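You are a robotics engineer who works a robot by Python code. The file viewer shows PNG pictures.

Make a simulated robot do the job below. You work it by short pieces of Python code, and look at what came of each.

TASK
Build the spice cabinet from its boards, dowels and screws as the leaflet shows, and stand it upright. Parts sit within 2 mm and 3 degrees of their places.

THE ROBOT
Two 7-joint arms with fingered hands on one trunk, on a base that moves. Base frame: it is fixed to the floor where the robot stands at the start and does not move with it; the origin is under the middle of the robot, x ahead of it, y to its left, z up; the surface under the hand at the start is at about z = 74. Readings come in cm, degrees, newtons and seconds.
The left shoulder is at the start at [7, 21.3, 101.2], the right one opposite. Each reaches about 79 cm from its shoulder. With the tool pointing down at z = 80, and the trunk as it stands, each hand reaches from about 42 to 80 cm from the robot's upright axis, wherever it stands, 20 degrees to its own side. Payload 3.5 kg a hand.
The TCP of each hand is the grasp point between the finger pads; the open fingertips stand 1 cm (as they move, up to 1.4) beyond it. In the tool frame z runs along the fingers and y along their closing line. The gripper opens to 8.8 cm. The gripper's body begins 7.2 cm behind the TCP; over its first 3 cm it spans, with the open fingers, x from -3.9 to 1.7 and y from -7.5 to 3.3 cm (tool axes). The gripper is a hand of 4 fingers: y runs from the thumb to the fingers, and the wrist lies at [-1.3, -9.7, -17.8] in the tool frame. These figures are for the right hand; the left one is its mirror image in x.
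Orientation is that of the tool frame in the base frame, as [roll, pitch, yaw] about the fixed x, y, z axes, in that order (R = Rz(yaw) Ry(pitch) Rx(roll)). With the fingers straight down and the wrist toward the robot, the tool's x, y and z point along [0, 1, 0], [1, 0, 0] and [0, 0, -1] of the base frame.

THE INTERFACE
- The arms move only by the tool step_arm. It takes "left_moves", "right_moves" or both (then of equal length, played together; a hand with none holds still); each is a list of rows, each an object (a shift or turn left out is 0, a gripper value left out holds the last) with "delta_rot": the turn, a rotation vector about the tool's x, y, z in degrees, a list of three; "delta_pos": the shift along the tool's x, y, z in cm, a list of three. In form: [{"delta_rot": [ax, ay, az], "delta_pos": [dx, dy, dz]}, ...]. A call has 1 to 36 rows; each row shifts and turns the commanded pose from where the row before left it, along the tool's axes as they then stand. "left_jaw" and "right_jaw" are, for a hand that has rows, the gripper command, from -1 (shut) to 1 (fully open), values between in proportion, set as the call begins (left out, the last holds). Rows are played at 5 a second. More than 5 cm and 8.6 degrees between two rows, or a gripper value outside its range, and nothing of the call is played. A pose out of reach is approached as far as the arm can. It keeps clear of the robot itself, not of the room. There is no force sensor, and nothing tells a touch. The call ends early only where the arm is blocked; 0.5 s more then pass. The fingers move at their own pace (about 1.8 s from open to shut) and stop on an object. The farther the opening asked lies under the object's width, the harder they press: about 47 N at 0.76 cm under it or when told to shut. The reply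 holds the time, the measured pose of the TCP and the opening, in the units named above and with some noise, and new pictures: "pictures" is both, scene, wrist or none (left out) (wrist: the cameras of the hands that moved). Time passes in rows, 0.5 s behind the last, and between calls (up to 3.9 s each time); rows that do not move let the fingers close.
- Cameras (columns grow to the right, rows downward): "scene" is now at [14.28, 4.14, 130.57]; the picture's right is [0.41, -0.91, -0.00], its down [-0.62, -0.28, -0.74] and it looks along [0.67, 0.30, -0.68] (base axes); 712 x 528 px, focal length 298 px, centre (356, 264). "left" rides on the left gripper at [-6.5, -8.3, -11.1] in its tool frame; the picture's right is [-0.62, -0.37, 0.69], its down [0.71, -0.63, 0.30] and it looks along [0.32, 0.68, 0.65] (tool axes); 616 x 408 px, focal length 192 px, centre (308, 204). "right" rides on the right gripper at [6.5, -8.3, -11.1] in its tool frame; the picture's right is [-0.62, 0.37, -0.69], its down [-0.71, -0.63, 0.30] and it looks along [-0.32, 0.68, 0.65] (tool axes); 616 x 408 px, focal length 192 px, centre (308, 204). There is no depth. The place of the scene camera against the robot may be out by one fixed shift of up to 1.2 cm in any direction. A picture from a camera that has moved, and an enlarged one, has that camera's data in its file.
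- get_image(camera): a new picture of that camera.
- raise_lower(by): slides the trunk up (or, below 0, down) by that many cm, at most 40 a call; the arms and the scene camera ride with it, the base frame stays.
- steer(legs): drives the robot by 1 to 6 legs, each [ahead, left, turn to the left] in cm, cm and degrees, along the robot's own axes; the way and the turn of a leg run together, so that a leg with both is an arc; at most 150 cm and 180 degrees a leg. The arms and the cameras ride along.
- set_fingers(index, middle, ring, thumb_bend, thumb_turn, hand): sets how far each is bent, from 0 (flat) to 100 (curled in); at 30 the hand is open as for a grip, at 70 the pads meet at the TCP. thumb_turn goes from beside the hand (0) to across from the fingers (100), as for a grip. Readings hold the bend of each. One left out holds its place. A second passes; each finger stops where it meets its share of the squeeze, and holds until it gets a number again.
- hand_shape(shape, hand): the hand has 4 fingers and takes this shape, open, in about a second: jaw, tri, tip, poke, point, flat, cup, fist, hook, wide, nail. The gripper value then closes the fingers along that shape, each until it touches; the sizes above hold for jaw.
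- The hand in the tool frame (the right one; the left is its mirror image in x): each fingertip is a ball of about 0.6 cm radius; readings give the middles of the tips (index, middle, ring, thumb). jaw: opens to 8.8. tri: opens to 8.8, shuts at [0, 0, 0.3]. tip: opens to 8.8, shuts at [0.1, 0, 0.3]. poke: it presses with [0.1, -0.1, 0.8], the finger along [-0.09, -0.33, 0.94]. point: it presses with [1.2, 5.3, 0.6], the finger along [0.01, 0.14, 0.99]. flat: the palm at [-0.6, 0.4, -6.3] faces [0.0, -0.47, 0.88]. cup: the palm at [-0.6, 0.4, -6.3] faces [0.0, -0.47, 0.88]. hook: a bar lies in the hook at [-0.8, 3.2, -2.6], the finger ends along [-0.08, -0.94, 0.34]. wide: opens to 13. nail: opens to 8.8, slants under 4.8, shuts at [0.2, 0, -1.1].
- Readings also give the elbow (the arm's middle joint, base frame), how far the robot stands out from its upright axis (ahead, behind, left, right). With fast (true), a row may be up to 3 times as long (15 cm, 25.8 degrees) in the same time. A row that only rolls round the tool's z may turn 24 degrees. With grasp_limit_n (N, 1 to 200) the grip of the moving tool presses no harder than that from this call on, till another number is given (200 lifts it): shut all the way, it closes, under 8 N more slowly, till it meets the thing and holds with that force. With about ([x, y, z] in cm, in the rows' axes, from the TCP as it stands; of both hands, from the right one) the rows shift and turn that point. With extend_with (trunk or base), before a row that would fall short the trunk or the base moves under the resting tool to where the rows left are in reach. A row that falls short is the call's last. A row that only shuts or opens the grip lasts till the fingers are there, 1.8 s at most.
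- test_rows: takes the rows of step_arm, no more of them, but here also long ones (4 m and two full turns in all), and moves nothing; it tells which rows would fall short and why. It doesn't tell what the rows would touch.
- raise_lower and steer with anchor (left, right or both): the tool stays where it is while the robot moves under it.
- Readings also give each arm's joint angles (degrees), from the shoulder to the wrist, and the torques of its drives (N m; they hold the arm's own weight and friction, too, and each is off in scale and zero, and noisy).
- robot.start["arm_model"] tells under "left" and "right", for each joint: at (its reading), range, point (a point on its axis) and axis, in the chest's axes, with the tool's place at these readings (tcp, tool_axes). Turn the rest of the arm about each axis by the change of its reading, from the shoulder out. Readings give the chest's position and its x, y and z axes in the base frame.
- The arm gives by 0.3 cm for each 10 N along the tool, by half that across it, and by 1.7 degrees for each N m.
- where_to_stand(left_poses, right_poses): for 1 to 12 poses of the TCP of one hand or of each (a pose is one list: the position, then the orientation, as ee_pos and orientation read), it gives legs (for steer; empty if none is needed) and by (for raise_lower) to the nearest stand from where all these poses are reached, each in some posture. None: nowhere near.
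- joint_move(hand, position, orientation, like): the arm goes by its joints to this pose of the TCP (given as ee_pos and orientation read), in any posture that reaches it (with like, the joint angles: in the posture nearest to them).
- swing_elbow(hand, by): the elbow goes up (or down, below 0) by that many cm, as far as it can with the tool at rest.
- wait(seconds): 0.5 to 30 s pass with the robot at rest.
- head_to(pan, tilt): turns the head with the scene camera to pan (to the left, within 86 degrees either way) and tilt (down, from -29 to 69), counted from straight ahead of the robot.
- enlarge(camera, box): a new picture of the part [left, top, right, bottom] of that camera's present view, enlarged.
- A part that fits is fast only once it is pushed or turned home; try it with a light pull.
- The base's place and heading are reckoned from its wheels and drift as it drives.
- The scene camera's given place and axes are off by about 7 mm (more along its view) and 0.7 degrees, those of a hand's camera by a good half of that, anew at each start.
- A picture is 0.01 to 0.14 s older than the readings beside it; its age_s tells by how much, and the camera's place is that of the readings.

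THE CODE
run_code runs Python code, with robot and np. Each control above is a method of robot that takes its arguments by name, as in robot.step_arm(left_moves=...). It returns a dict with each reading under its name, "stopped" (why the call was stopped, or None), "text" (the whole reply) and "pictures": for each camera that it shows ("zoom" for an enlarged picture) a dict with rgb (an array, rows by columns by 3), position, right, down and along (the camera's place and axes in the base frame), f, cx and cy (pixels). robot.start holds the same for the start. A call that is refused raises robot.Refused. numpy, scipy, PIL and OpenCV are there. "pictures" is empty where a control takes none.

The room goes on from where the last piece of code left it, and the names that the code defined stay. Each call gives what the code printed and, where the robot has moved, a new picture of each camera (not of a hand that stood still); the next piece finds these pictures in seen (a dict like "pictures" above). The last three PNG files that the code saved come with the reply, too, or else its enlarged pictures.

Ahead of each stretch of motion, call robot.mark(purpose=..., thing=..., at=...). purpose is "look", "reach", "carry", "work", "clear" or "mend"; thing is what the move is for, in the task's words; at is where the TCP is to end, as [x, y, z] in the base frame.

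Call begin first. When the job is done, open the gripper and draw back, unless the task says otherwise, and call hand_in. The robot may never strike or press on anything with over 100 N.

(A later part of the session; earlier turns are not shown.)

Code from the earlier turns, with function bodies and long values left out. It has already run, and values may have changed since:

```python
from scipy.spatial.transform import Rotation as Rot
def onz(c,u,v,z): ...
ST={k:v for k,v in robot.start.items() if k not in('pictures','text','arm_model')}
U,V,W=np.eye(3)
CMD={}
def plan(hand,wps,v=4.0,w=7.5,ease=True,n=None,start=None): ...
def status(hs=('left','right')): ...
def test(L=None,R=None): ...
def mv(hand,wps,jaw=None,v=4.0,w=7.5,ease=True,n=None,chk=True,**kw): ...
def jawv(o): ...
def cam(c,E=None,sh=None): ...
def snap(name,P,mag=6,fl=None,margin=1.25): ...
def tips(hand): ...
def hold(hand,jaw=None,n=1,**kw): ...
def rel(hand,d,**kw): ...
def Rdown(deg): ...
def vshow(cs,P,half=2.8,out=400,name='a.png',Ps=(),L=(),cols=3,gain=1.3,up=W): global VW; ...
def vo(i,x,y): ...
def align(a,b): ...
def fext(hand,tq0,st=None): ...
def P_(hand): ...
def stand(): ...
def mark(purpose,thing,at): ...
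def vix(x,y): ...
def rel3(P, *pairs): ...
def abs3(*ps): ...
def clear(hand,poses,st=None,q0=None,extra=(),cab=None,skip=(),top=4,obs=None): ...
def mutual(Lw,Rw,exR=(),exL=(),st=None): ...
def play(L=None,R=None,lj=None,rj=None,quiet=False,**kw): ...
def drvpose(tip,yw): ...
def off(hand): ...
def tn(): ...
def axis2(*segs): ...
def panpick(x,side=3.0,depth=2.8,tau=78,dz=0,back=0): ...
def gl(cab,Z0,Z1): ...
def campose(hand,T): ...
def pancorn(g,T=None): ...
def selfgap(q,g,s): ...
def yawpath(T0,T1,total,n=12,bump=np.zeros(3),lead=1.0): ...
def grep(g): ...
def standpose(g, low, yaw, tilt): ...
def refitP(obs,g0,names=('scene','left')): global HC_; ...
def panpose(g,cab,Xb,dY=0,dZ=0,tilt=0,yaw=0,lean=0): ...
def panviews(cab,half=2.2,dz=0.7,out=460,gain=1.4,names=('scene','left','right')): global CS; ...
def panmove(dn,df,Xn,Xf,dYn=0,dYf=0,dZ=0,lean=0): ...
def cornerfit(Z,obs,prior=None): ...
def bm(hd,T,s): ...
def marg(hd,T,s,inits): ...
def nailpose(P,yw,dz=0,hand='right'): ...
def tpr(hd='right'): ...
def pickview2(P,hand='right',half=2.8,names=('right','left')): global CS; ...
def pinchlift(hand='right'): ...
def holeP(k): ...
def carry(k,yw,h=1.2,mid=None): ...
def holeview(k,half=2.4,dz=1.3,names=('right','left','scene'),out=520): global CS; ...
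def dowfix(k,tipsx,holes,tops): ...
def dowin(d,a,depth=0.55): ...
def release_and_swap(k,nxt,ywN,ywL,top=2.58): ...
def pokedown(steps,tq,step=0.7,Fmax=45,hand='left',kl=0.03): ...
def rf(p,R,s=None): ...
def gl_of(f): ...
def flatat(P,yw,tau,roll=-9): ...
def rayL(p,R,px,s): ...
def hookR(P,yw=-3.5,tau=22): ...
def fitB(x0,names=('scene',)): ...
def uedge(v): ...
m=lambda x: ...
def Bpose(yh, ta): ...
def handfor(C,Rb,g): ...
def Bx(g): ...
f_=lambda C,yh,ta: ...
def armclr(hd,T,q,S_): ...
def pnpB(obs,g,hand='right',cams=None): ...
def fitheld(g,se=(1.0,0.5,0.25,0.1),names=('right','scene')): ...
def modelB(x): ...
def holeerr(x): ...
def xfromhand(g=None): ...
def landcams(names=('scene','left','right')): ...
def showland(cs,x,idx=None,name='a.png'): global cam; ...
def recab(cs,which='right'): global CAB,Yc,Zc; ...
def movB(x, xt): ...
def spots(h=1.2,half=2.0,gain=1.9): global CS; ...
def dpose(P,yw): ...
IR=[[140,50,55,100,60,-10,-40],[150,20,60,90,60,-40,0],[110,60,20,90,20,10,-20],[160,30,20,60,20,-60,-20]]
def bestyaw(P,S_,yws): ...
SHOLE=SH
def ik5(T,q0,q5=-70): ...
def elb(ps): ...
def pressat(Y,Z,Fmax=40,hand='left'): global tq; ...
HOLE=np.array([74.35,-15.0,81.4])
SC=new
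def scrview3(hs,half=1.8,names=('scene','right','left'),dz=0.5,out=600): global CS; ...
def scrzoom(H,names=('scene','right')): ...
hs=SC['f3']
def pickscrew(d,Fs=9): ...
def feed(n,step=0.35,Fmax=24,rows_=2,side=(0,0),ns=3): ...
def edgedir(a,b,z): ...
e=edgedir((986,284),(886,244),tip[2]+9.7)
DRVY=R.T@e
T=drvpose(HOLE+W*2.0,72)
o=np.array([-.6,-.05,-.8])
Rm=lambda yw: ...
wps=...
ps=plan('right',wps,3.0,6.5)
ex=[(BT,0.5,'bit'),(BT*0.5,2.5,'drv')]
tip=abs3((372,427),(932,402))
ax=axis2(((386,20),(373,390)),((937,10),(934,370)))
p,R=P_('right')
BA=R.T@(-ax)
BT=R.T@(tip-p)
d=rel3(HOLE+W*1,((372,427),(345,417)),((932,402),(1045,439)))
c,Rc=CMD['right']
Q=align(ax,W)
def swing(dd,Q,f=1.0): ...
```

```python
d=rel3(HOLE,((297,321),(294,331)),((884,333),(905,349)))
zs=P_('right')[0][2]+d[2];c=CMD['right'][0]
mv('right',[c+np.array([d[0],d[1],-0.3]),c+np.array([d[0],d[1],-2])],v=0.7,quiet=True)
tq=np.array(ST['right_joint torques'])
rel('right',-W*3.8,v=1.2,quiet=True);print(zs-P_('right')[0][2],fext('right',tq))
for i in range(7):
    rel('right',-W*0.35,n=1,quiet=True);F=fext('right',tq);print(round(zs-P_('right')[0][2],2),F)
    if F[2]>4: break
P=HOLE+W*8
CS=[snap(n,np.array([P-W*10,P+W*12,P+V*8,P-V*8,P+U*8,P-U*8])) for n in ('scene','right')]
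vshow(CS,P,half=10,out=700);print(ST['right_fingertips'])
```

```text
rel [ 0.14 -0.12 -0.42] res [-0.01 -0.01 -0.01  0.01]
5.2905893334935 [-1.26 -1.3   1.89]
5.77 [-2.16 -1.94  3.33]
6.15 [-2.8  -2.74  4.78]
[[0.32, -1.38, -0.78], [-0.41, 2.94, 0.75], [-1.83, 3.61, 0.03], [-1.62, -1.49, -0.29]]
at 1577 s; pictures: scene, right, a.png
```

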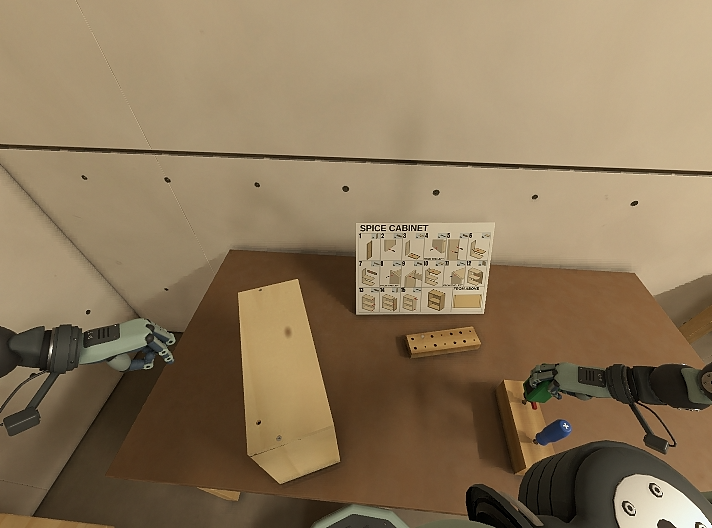

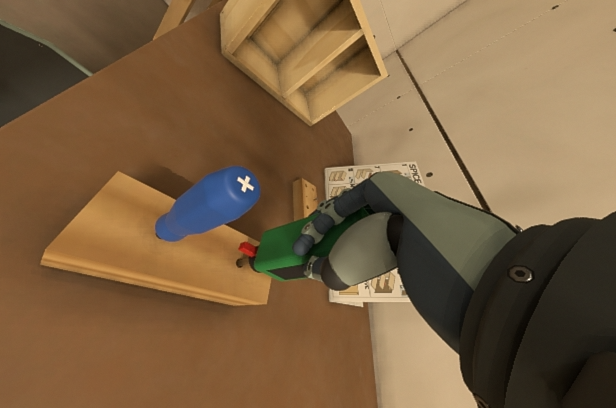

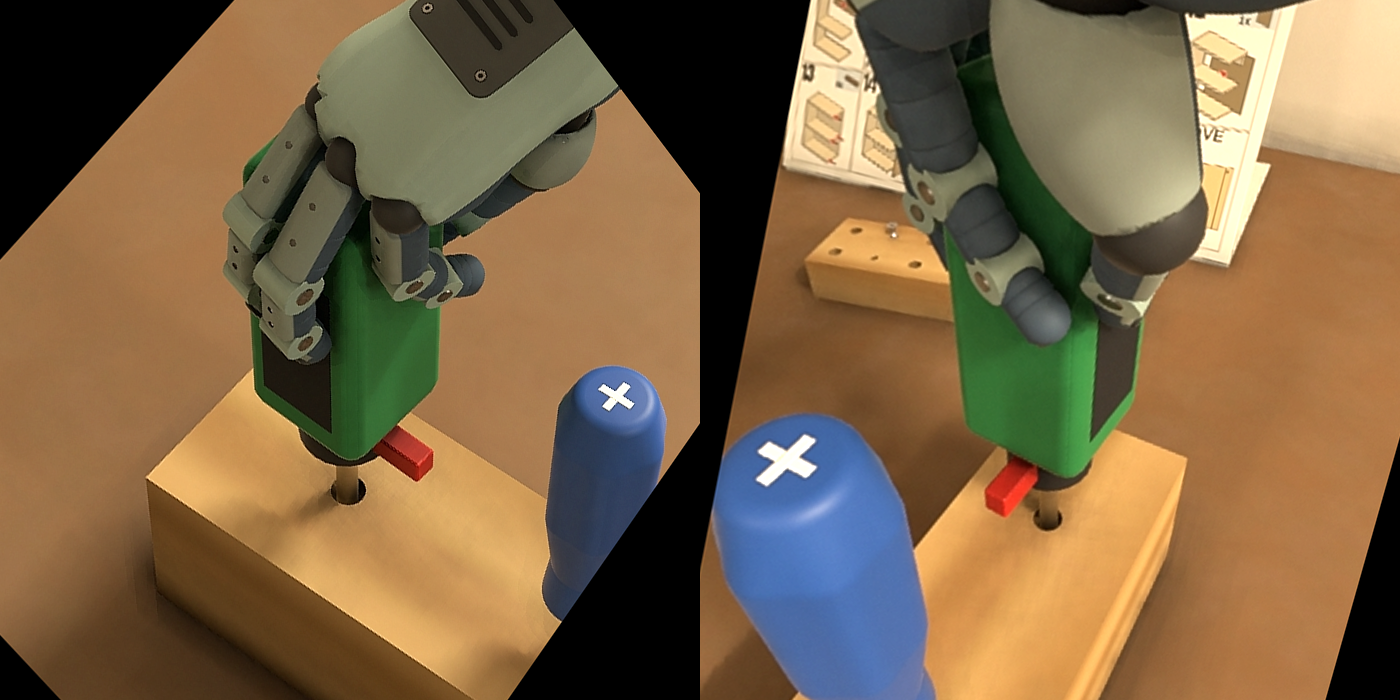

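```python
for i in range(3):
    rel('right',np.array([-0.1,-0.1,-0.3]),n=1,quiet=True);F=fext('right',tq);print(round(zs-P_('right')[0][2],2),F)
    if F[2]>7: break
mark('mend','powered screwdriver',P_('right')[0])
hold('right',jawv(8.2),n=6,quiet=True)
print(ST['right_fingertips'],fext('right',tq));status(['right'])
P=HOLE+W*9
CS=[snap(n,np.array([P-W*10,P+W*12,P+V*8,P-V*8,P+U*8,P-U*8])) for n in ('scene','right')]
vshow(CS,P,half=10,out=800)
```

```text
6.34 [-2.79 -2.56  5.7 ]
6.54 [-0.77 -0.85  8.  ]
[[0.5, 4.71, 0.27], [-1.03, 4.72, 0.3], [-2.35, 5.11, 0.04], [0.04, -4.83, 0.19]] [-0.9  -1.16  7.01]
right at [ 72.56 -15.54  91.79] dev [-0.64  0.2  -0.72] rot [-0.1  0.2 -0.4] open 7.96 q [93, 126, 62, 99, 44, -34, -158]
at 1582 s; pictures: scene, right, a.png
```

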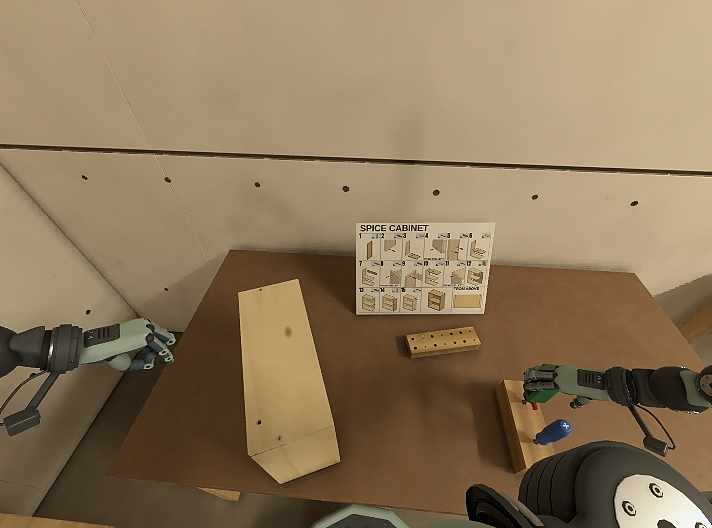

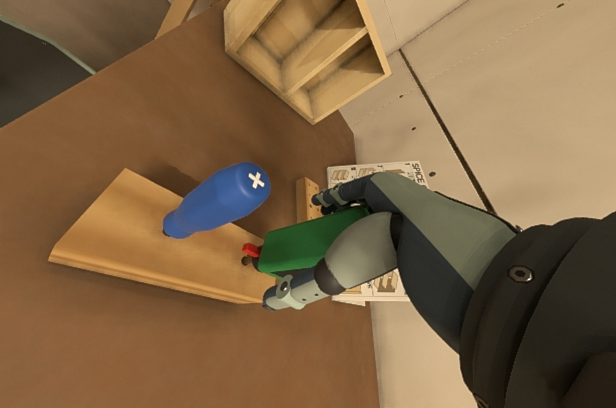

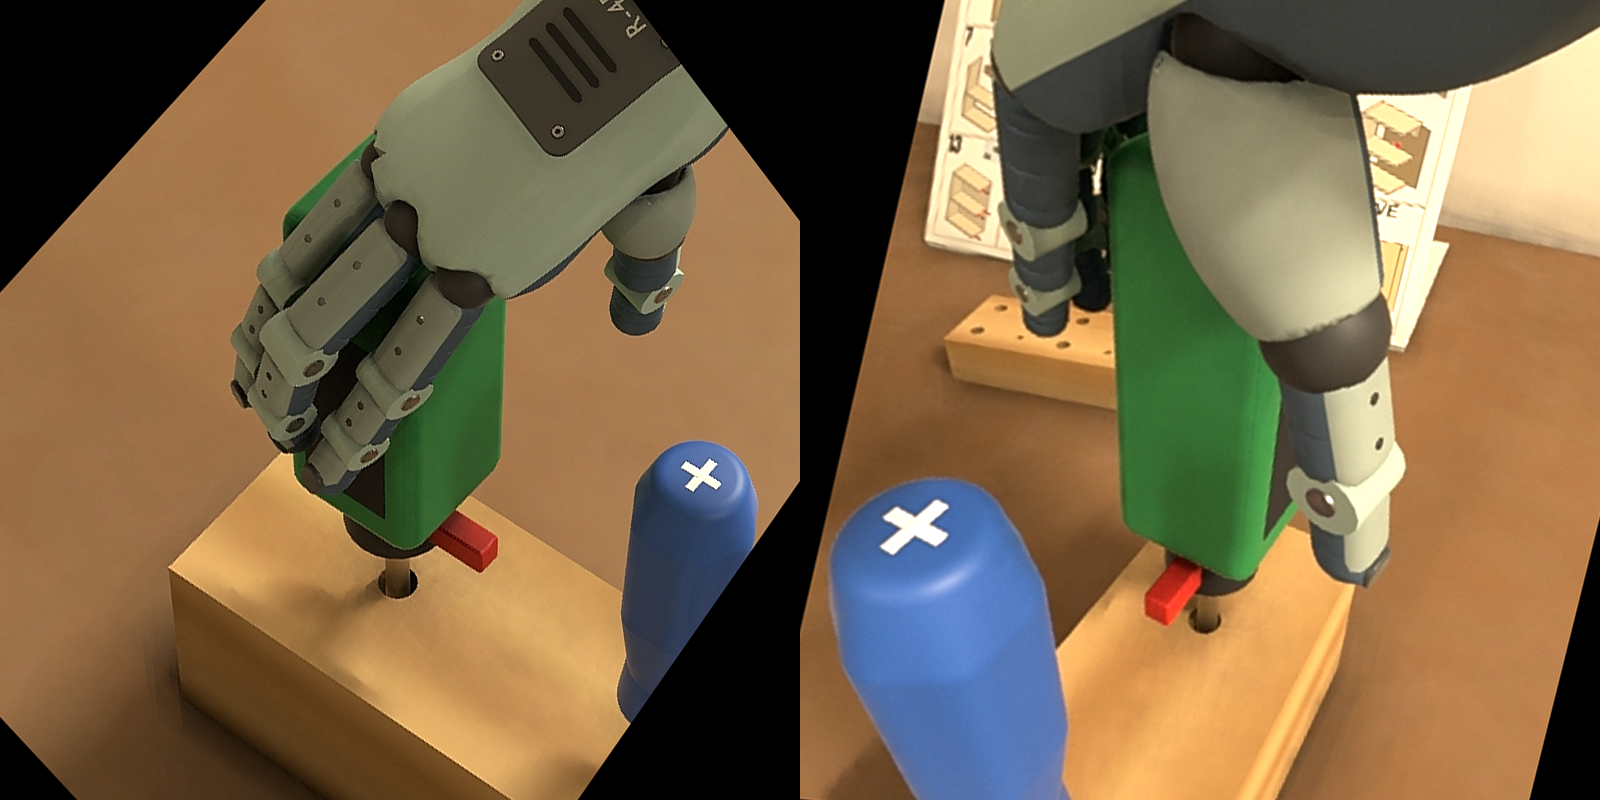

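```python
ax=axis2(((504,310),(500,455)),((1110,190),(1124,520)))
e=edgedir((1240,578),(1130,529),84.4);e2=edgedir((498,470),(420,545),84.4)
yw=np.degrees(np.arctan2(e[1]+e2[1],e[0]+e2[0]));print(yw)
Cg=HOLE+ax*(92.3-81.4)/ax[2]+np.r_[ax[:2],0]*1.5;print(Cg)
p,R=P_('right');print('in tool',R.T@(Cg-p))
Rg=align(W,ax)@Rdown(yw);Tg=(Cg-Rg@np.array([-0.55,-0.35,0]),Rg);print(Tg[0])
o=off('right')
ps=plan('right',[(CMD['right'][0]+W*0.6+(Tg[0]-p)*np.array([.4,.4,0]),None),(Tg[0]-o,Rg)],1.0,5)
clear('right',ps,top=3);test(R=ps+[(Tg[0]-o+W*9,Rg)])
```

```text
axis [ 0.03 -0.02  1.  ]
[-0.09  3.88  0.  ] 91.38705739723156
[0.11 3.19 0.  ] 88.03599140364187
89.7115244004367
[ 74.69 -15.26  92.3 ]
in tool [-1.97  0.97 -0.19]
[ 74.14 -14.91  92.32]
right ikerr 0.0 [(2.5, 'blue', 'hand', 0), (10.4, 'block', 'tcp', 0), (17.8, 'table', 'tcp', 0)] q [20, 110, 102, 94, 12, -50, -144]
test: every row is in reach
at 1582 s; pictures: scene
```

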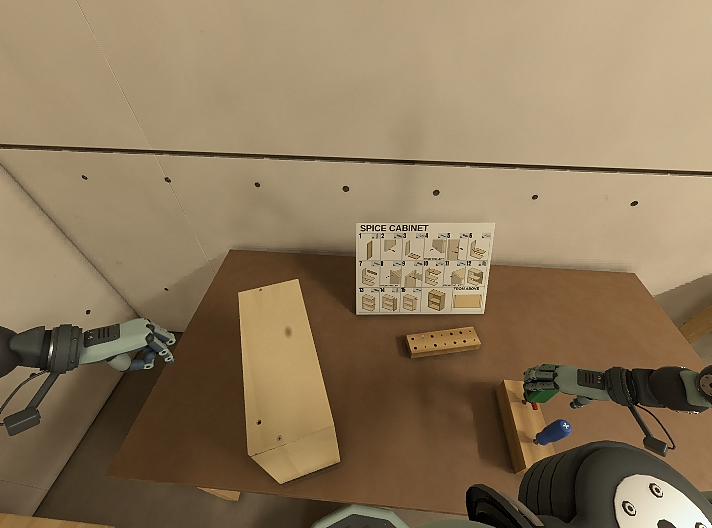

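```python
Tg=(Cg-Rg@np.array([-0.7,-0.35,0]),Rg)
mark('reach','powered screwdriver',Tg[0])
mv('right',[(CMD['right'][0]+W*0.6+(Tg[0]-p)*np.array([.4,.4,0]),None),(Tg[0]-o,Rg)],v=1.0,w=5,quiet=True)
status(['right'])
CS=[snap(n,np.array([P-W*10,P+W*12,P+V*8,P-V*8,P+U*8,P-U*8])) for n in ('scene','right')]
vshow(CS,P,half=10,out=800,Ps=list(tips('right')))
```

```text
right at [ 73.93 -15.03  92.2 ] dev [-0.7   0.09 -0.85] rot [ 0.1  0.3 -0.4] open 7.96 q [82, 109, 70, 89, 57, -41, -168]
at 1583 s; pictures: scene, right, a.png
```

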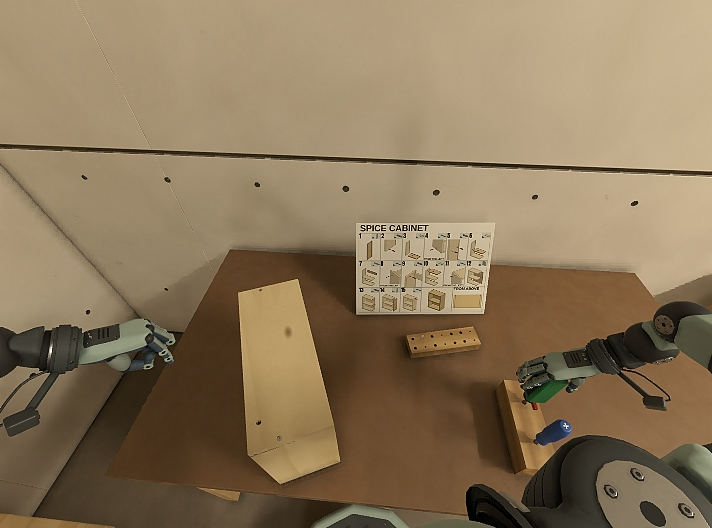

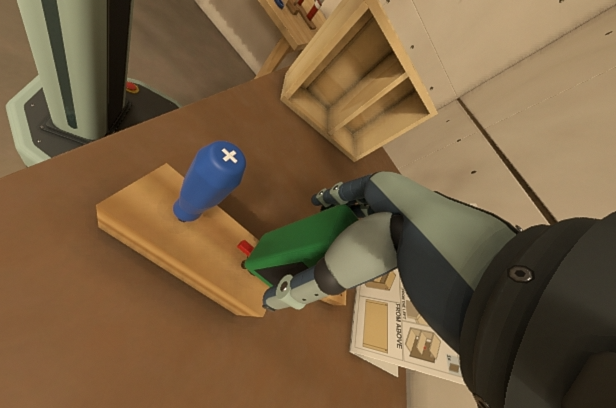

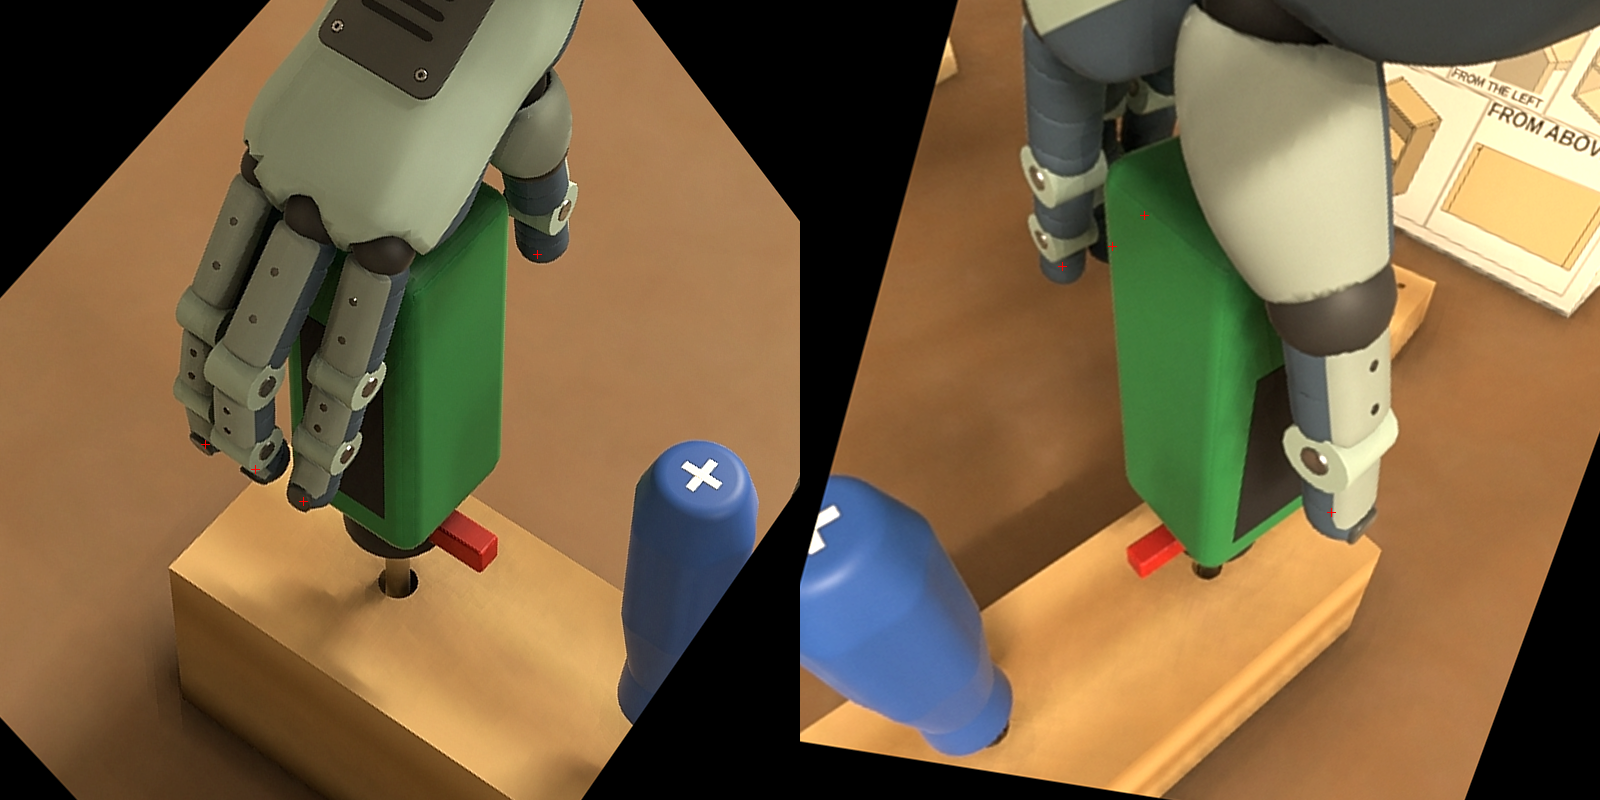

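```python
hold('right',-1,n=1,quiet=True)
for i in range(4):
    if ST['right_opening']<2.7: break
    hold('right',-1,n=3,quiet=True)
print(ST['right_opening'],ST['right_fingertips'])
assert 1.9<ST['right_opening']<2.8
BT=np.array([-0.7,-0.4,17.6]);BA=np.array([0,0,1.])
hs=SC['f1']+np.array([0.15,0.0,0]);T=drvpose(hs+W*2.0,100);p0,R0=CMD['right'];o=np.array([-.4,-.1,-.9])
up=R0@np.array([0,0,-1.])
wps=[(p0+up*4,R0),(p0+up*8,R0),(p0+up*9.5+(T[0]-p0)*np.array([.25,.25,0]),Rdown(93)),(T[0]-o+W*2.5-(T[0]-p0)*np.array([.15,.15,0]),T[1]),(T[0]-o,T[1])]
mark('reach','screw in the rack',T[0])
mv('right',wps,v=2.8)
print(ST['right_fingertips'])
scrview3(hs,half=3.5,dz=1.5,names=('scene','right'),out=700)
```

```text
2.42 [[0.48, 2.09, 0.28], [-0.97, 1.95, 0.3], [-2.29, 2.02, -0.03], [0.29, -2.57, 0.23]]
right at [91.25  8.14 98.19] dev [-0.33  0.04 -0.71] rot [ 0.2  0.3 -0.5] open 2.3 q [83, 67, 90, 71, 66, -33, -152]
[[0.58, 1.81, 0.24], [-0.97, 1.95, 0.3], [-2.13, 2.15, 0.09], [-0.57, -2.8, 0.16]]
at 1591 s; pictures: scene, right, a.png
```

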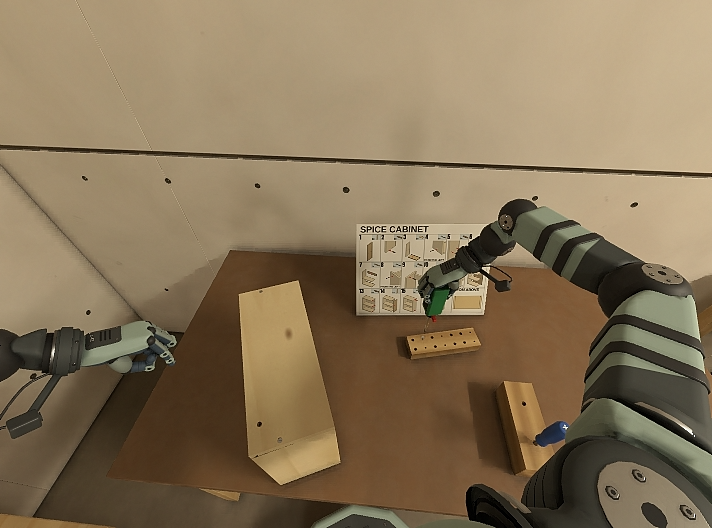

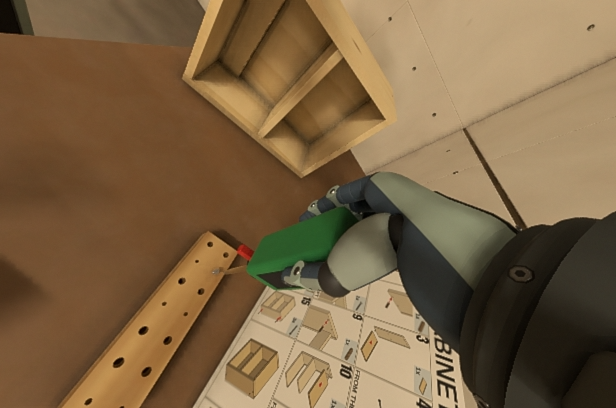

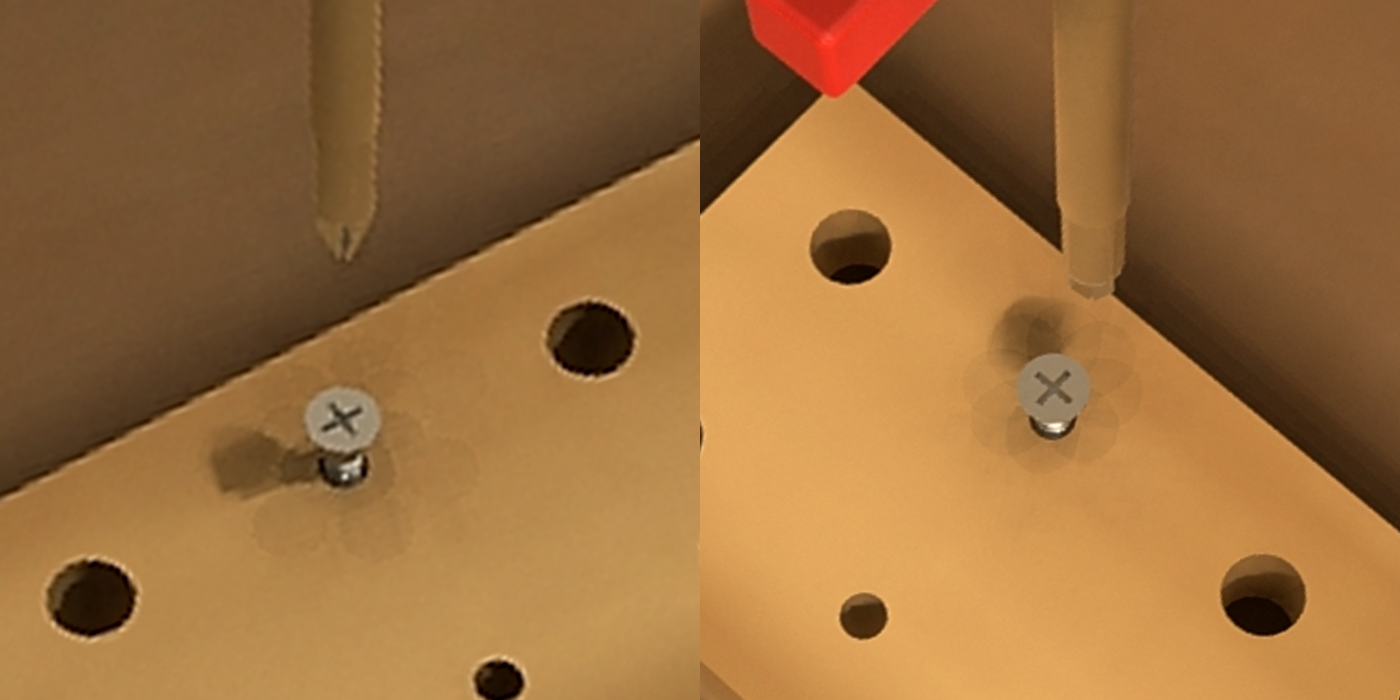

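```python
tip=abs3((344,260),(1094,298));ax=axis2(((346,0),(346,220)),((1092,0),(1093,270)))
p,R=P_('right');BA=R.T@(-ax);BT=R.T@(tip-p);print(BA,BT)
d=rel3(hs+W*1,((344,260),(343,418)),((1094,298),(1053,388)))
Q=align(ax,W)
mv('right',[swing(np.array([d[0],d[1],d[2]*0.4]),Q),swing(d+W*0.5,Q)],v=0.7,quiet=True)
scrview3(hs,names=('scene','right'),dz=0.3,out=600,half=1.5)
```

```text
abs (array([92.41,  7.65, 80.82]), array([0., 0.]))
axis [-0.01  0.    1.  ]
[-0.02 -0.01  1.  ] [-1.15 -0.77 17.36]
rel [-0.41  0.13 -2.27] res [ 0.  0.  0. -0.]
at 1592 s; pictures: scene, right, a.png
```

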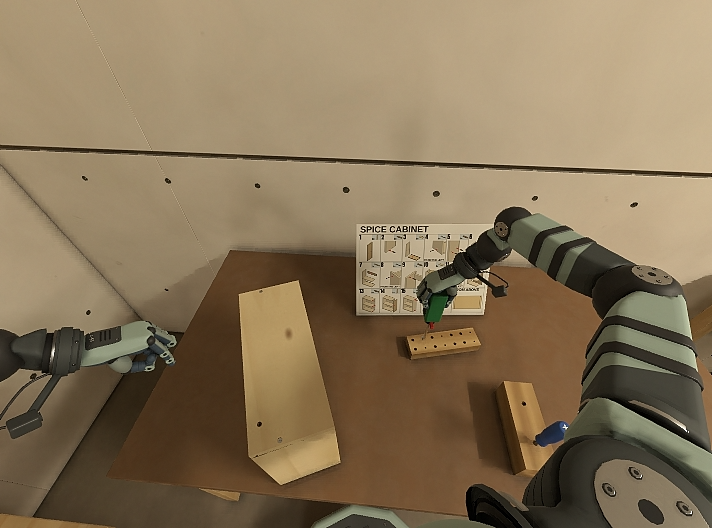

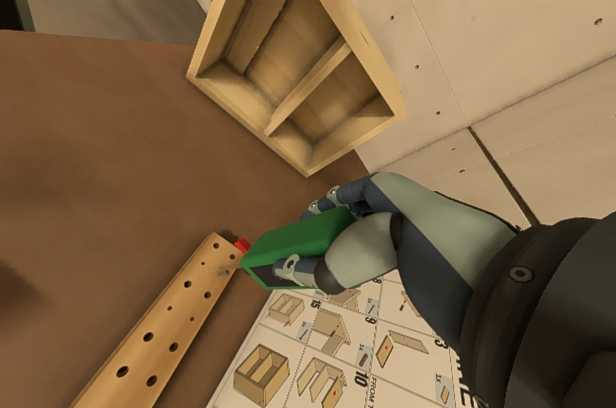

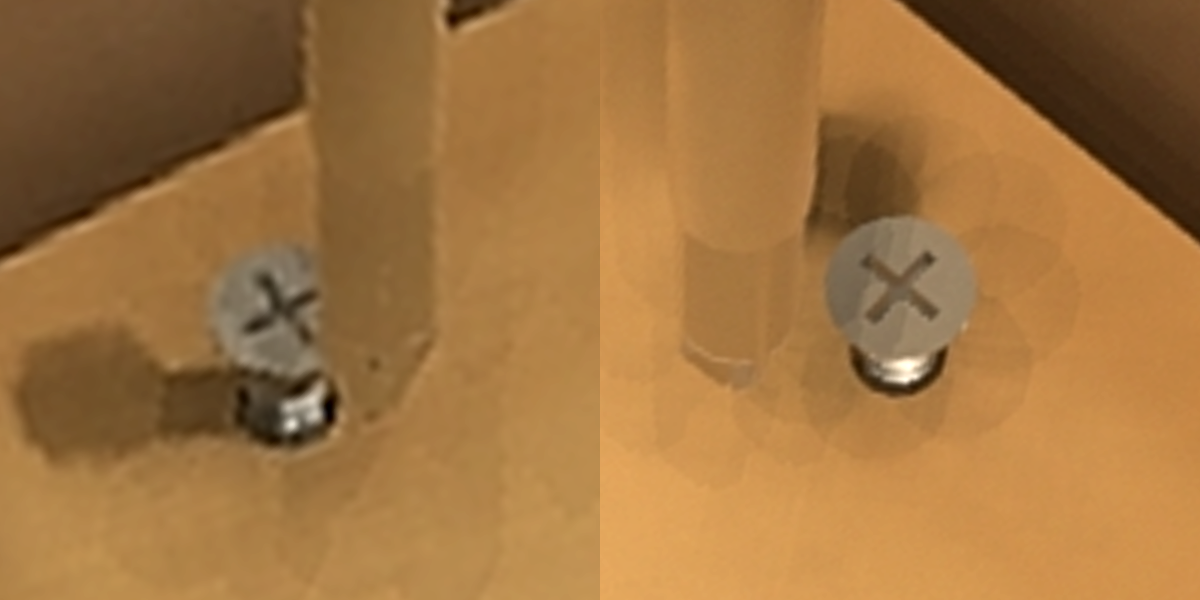

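```python
print(ST['right_fingertips'])
d=rel3(hs+W*0.3,((372,418),(285,308)),((738,388),(901,287)))
up_=max(0,d[2]+0.5)
c=CMD['right'][0]
mv('right',[c+W*up_+np.array([d[0],d[1],0])*0.3,c+np.array([d[0],d[1],d[2]+0.45])],v=0.5,quiet=True)
print(ST['right_fingertips'])
scrview3(hs,names=('scene','right'),dz=0.3,out=600,half=1.5)
```

```text
[[0.49, 1.89, 0.26], [-0.92, 1.9, 0.3], [-2.23, 1.77, -0.04], [0.4, -2.81, 0.21]]
rel [ 1.07  0.14 -0.51] res [-0.01 -0.01 -0.    0.02]
[[0.49, 1.89, 0.26], [-0.92, 1.9, 0.3], [-2.33, 1.94, 0.03], [0.27, -2.77, 0.26]]
at 1593 s; pictures: scene, right, a.png
```

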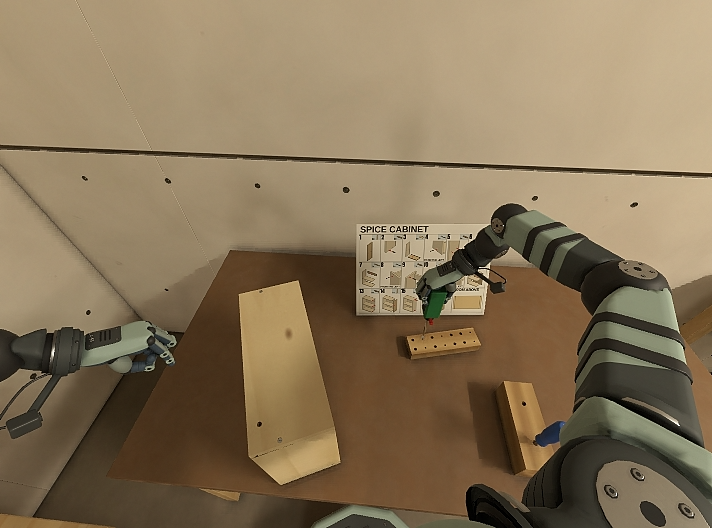

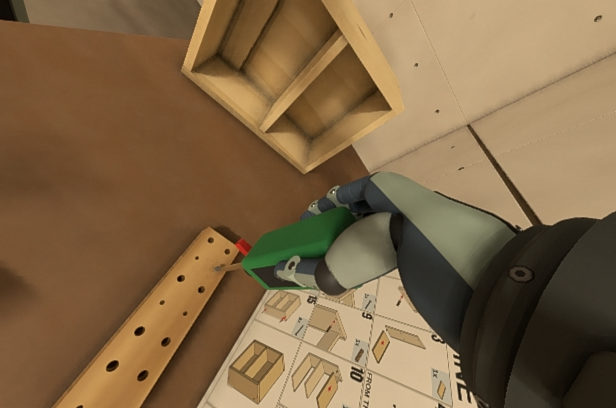

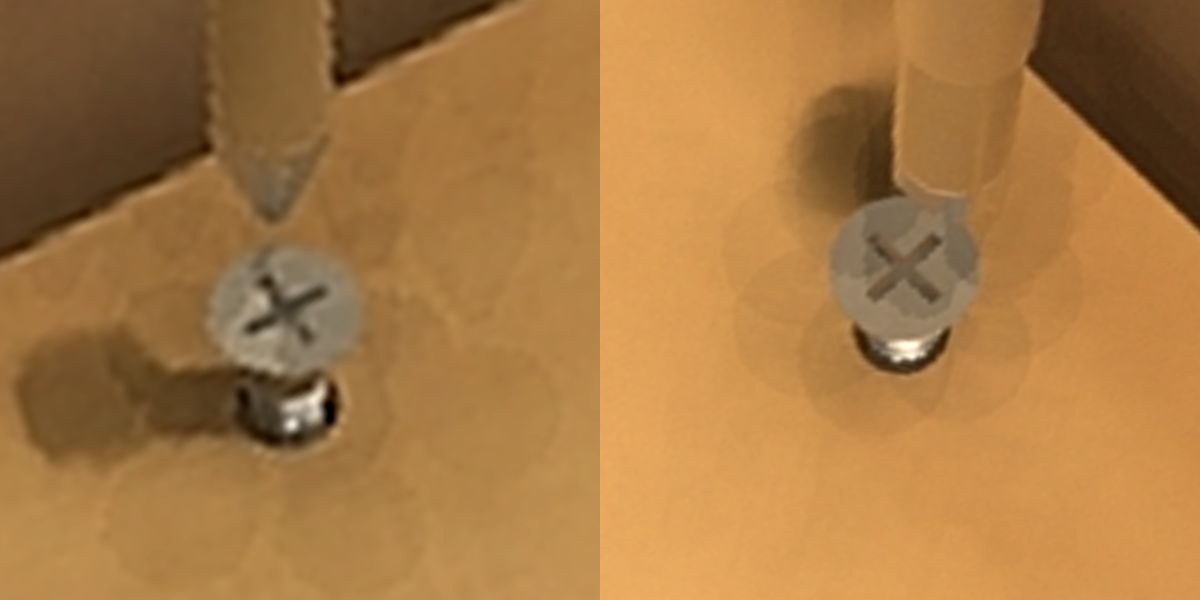

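```python
d=rel3(hs+W*0.3,((272,222),(285,308)),((950,226),(904,268)))
pickscrew(d*np.array([0.85,0.85,1]))
scrview3(hs,names=('scene','right'),dz=0.3,out=600,half=1.5)
```

```text
rel [-0.26  0.03 -0.39] res [-0.01 -0.01 -0.01  0.02]
0 0.06 [-0.25 -1.11  1.19]
1 -0.26 [-0.16 -1.29  2.72]
2 -0.31 [ 0.12 -0.47  4.69]
3 -0.38 [-0.59 -0.93  8.52]
4 -0.51 [-0.79 -0.66 10.53]
at 1597 s; pictures: scene, right, a.png
```

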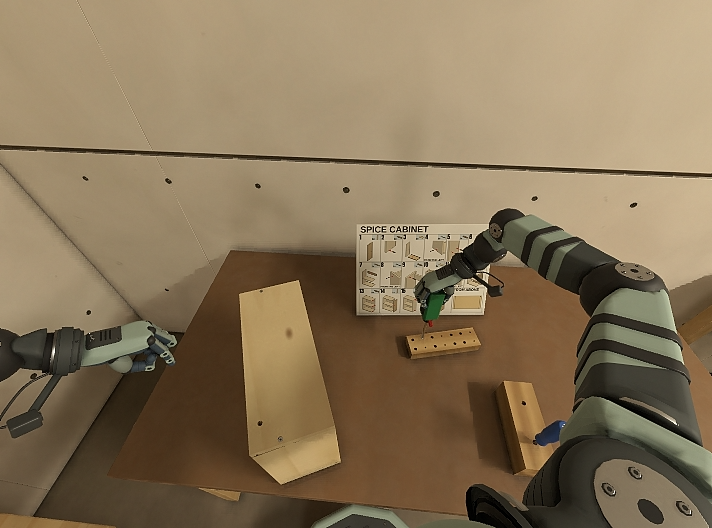

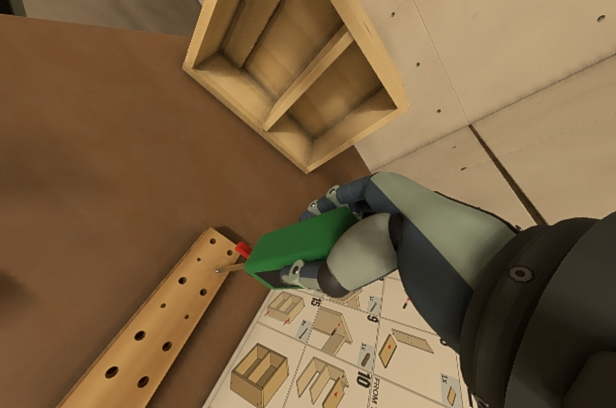

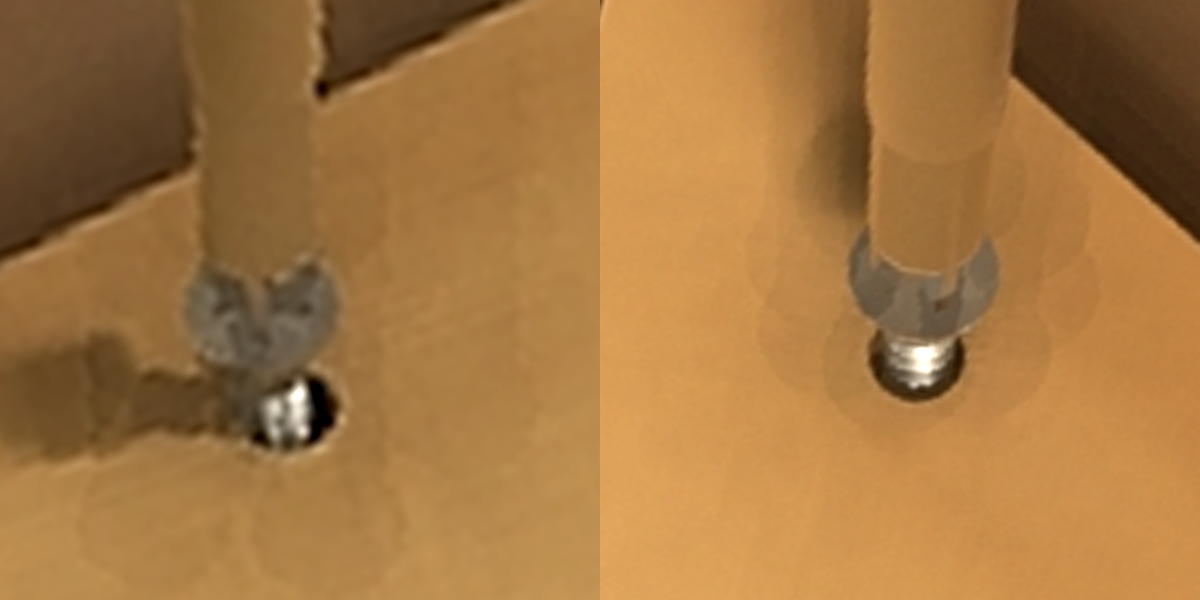

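```python
print(ST['right_fingertips'])
mark('carry','screw',P_('right')[0]+W*4)
c=CMD['right'][0]
mv('right',[c+np.array([-0.12,-0.12,0.9]),c+np.array([-0.2,-0.15,4.2])],v=0.7,quiet=True)
status(['right']);print(ST['right_fingertips'])
scrview3(hs+W*2.5,names=('scene','right'),dz=0.0,out=600,half=3.5)
```

```text
[[0.49, 1.89, 0.26], [-0.84, 2.02, 0.28], [-2.17, 2.07, -0.04], [-0.31, -2.72, 0.23]]
right at [91.53  8.14 98.97] dev [-0.55 -0.03 -0.93] rot [-0.   0.3 -0.6] open 2.25 q [86, 65, 87, 69, 68, -36, -152]
[[0.49, 1.89, 0.26], [-1.02, 1.84, 0.28], [-2.29, 1.75, -0.11], [0.44, -2.89, 0.16]]
at 1599 s; pictures: scene, right, a.png
```

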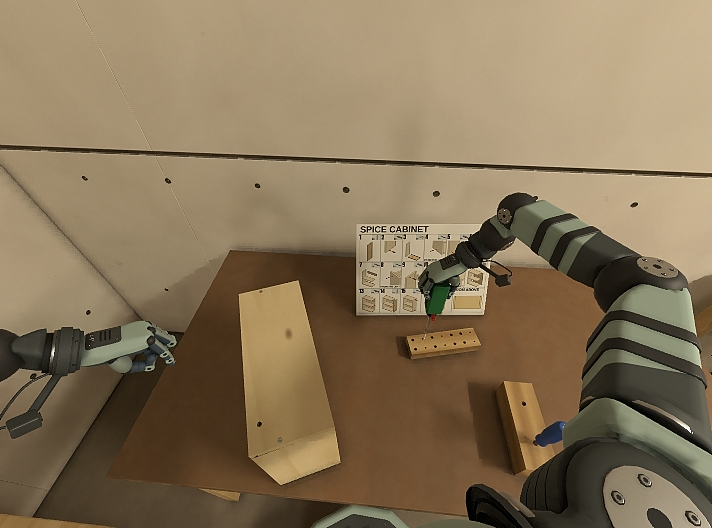

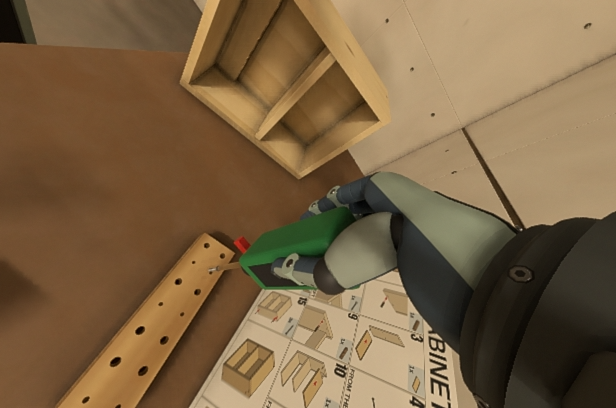

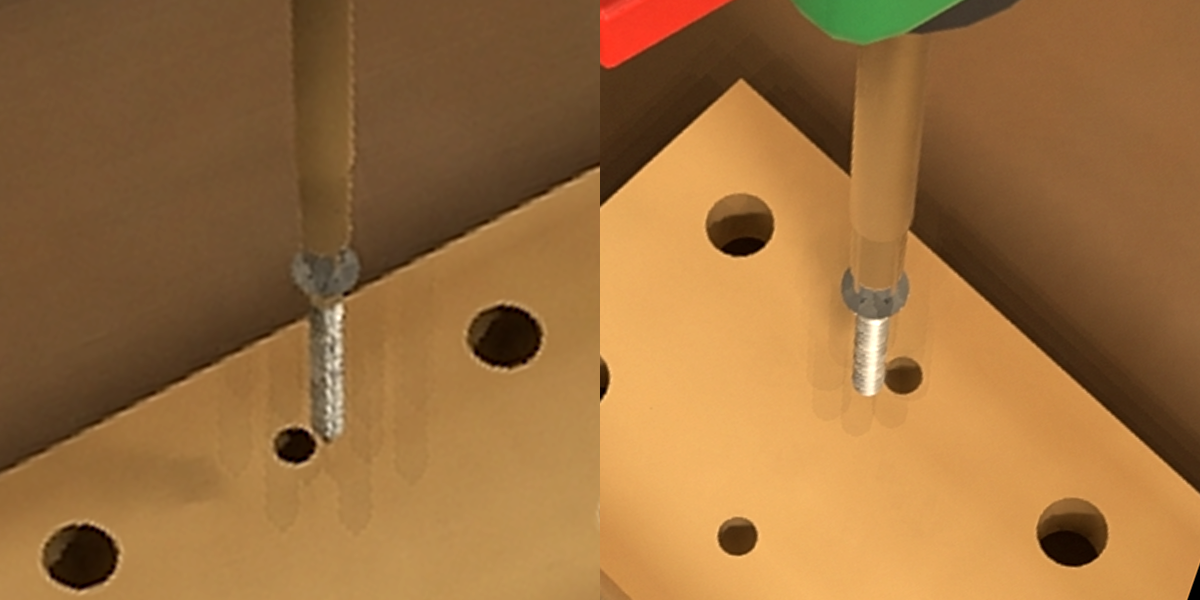

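```python
hd_=abs3((325,272),(875,292));ax=axis2(((322,0),(329,435)),((892,40),(868,390)))
p,R=P_('right');BA=R.T@(-ax);BT=R.T@(hd_-ax*0.45-p);print(BA,BT)
BA=(BA+np.array([0,0,1.]))/2;BA/=np.linalg.norm(BA)
H=SHOLE['sR'];Rm=lambda yw:drvpose(hs,yw)[1]
T2=drvpose(H+W*(3.05+1.8),170);ex=[(BT,0.5,'bit'),(BT*0.5,2.5,'drv')]
wp2=[(CMD['right'][0]+W*3+np.array([-0.5,0,0]),CMD['right'][1]),(np.array([82,12,117.]),Rm(120)),(np.array([68,24,127.]),Rm(148)),(T2[0]+W*2+np.array([1.5,-2.5,0]),Rm(166)),(T2[0]+W*0.8,T2[1])]
ps2=plan('right',wp2,3.0,6)
q2=clear('right',ps2,extra=ex+[(BT+BA*3,0.3,'screw')]);mutual([P_('left')],ps2,exR=ex)
assert test(R=ps2+[(T2[0]-W*6,T2[1])])
mark('carry','screw',T2[0])
play(R=ps2);print(ST['right_fingertips'])
scrview3(H,half=4,dz=2.0)
```

```text
abs (array([91.52,  7.57, 82.06]), array([0.03, 0.03]))
axis [0.04 0.   1.  ]
[ 0.02 -0.    1.  ] [-0.21 -0.68 17.35]
right ikerr 0.0 [(2.1, 'rack', 'screw', 0), (2.3, 'B', 'screw', 21), (3.4, 'back', 'screw', 21), (3.8, 'rail', 'screw', 21)] q [133, 13, 74, 96, 31, -67, -109]
mutual (12.6, 'hand', 'drv', 21)
test: every row is in reach
right at [ 57.23  40.56 124.54] dev [-0.08  0.29 -0.63] rot [-0.1  0.6 -0.4] open 2.31 q [130, 13, 80, 95, 41, -66, -114]
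[[0.38, 1.92, 0.36], [-0.78, 1.86, 0.27], [-2.35, 1.95, -0.15], [0.06, -2.79, 0.18]]
at 1605 s; pictures: scene, right, a.png
```

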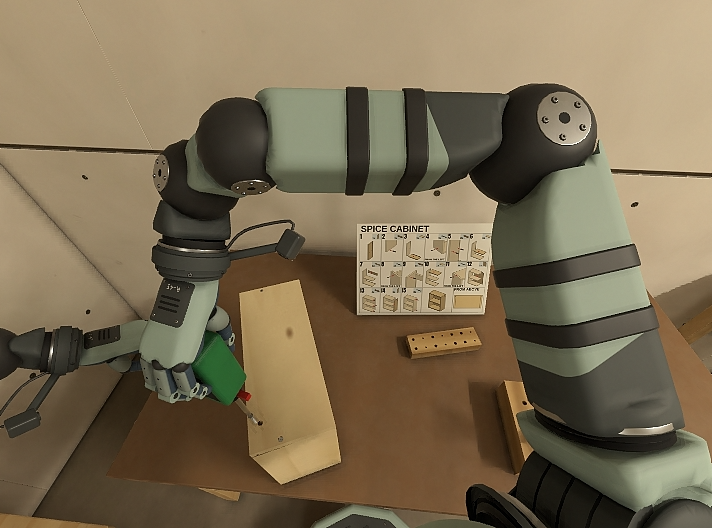

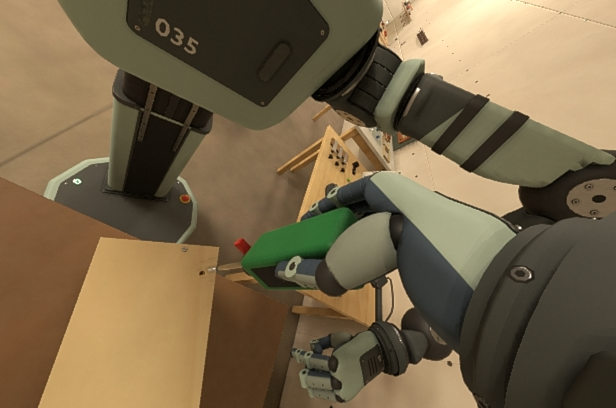

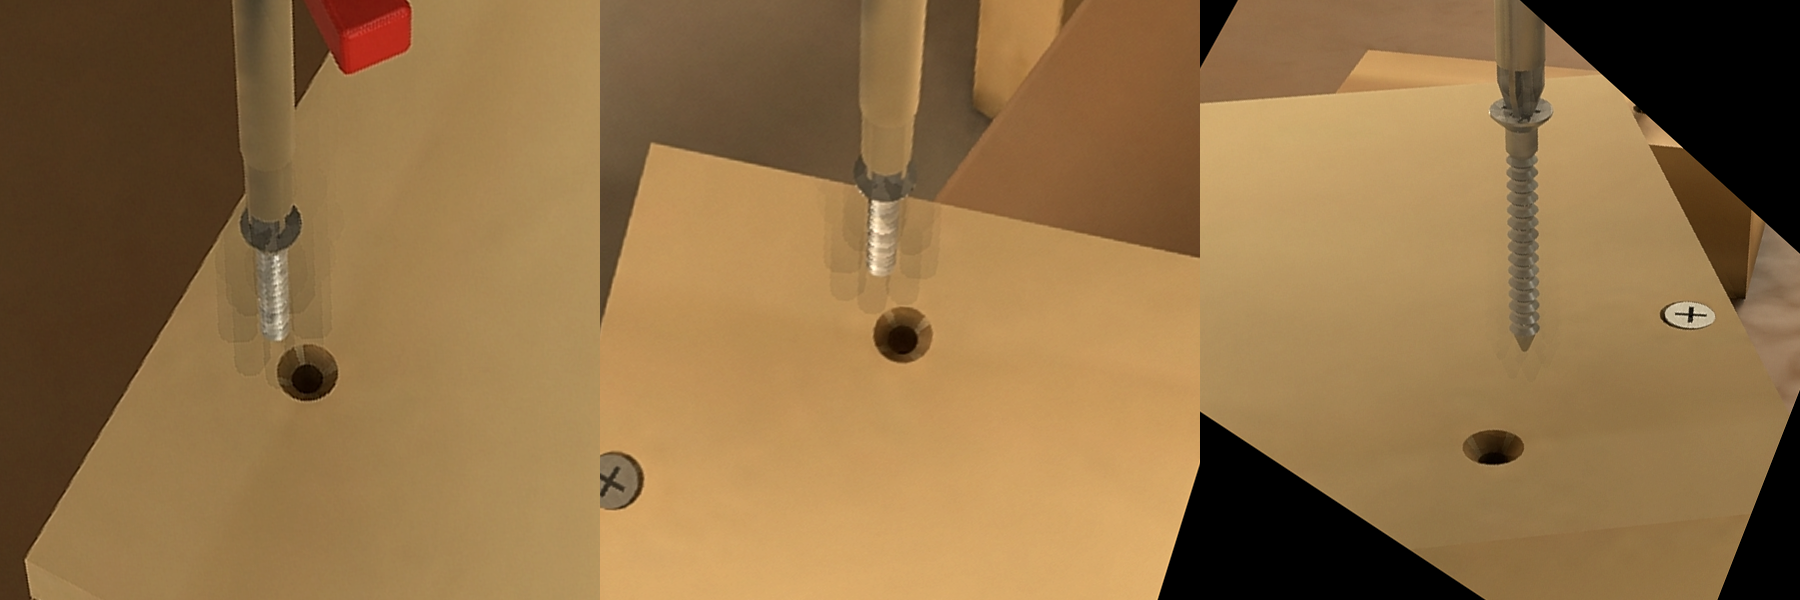

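```python
d=rel3(H+W*1,((276,339),(307,372)),((880,273),(903,334)),((1524,351),(1493,447)))
ax=axis2(((262,0),(276,335)),((893,0),(880,268)),((1520,10),(1524,345)))
Q=align(ax,W)
BTs=BT.copy();BT=BT+BA*3.05
mv('right',[swing(np.array([d[0],d[1],d[2]*0.5]),Q,0.7),swing(d+W*0.25,Q,0.7)],v=0.6,quiet=True);BT=BTs
print(ST['right_fingertips'])
scrview3(H,half=2.2,dz=1.2)
```

```text
rel [ 0.46 -0.09 -1.64] res [-0.  0.  0. -0. -0. -0.]
axis [0.01 0.03 1.  ]
[[0.38, 1.92, 0.36], [-0.78, 1.86, 0.27], [-2.35, 1.95, -0.15], [0.06, -2.79, 0.18]]
at 1606 s; pictures: scene, right, a.png
```

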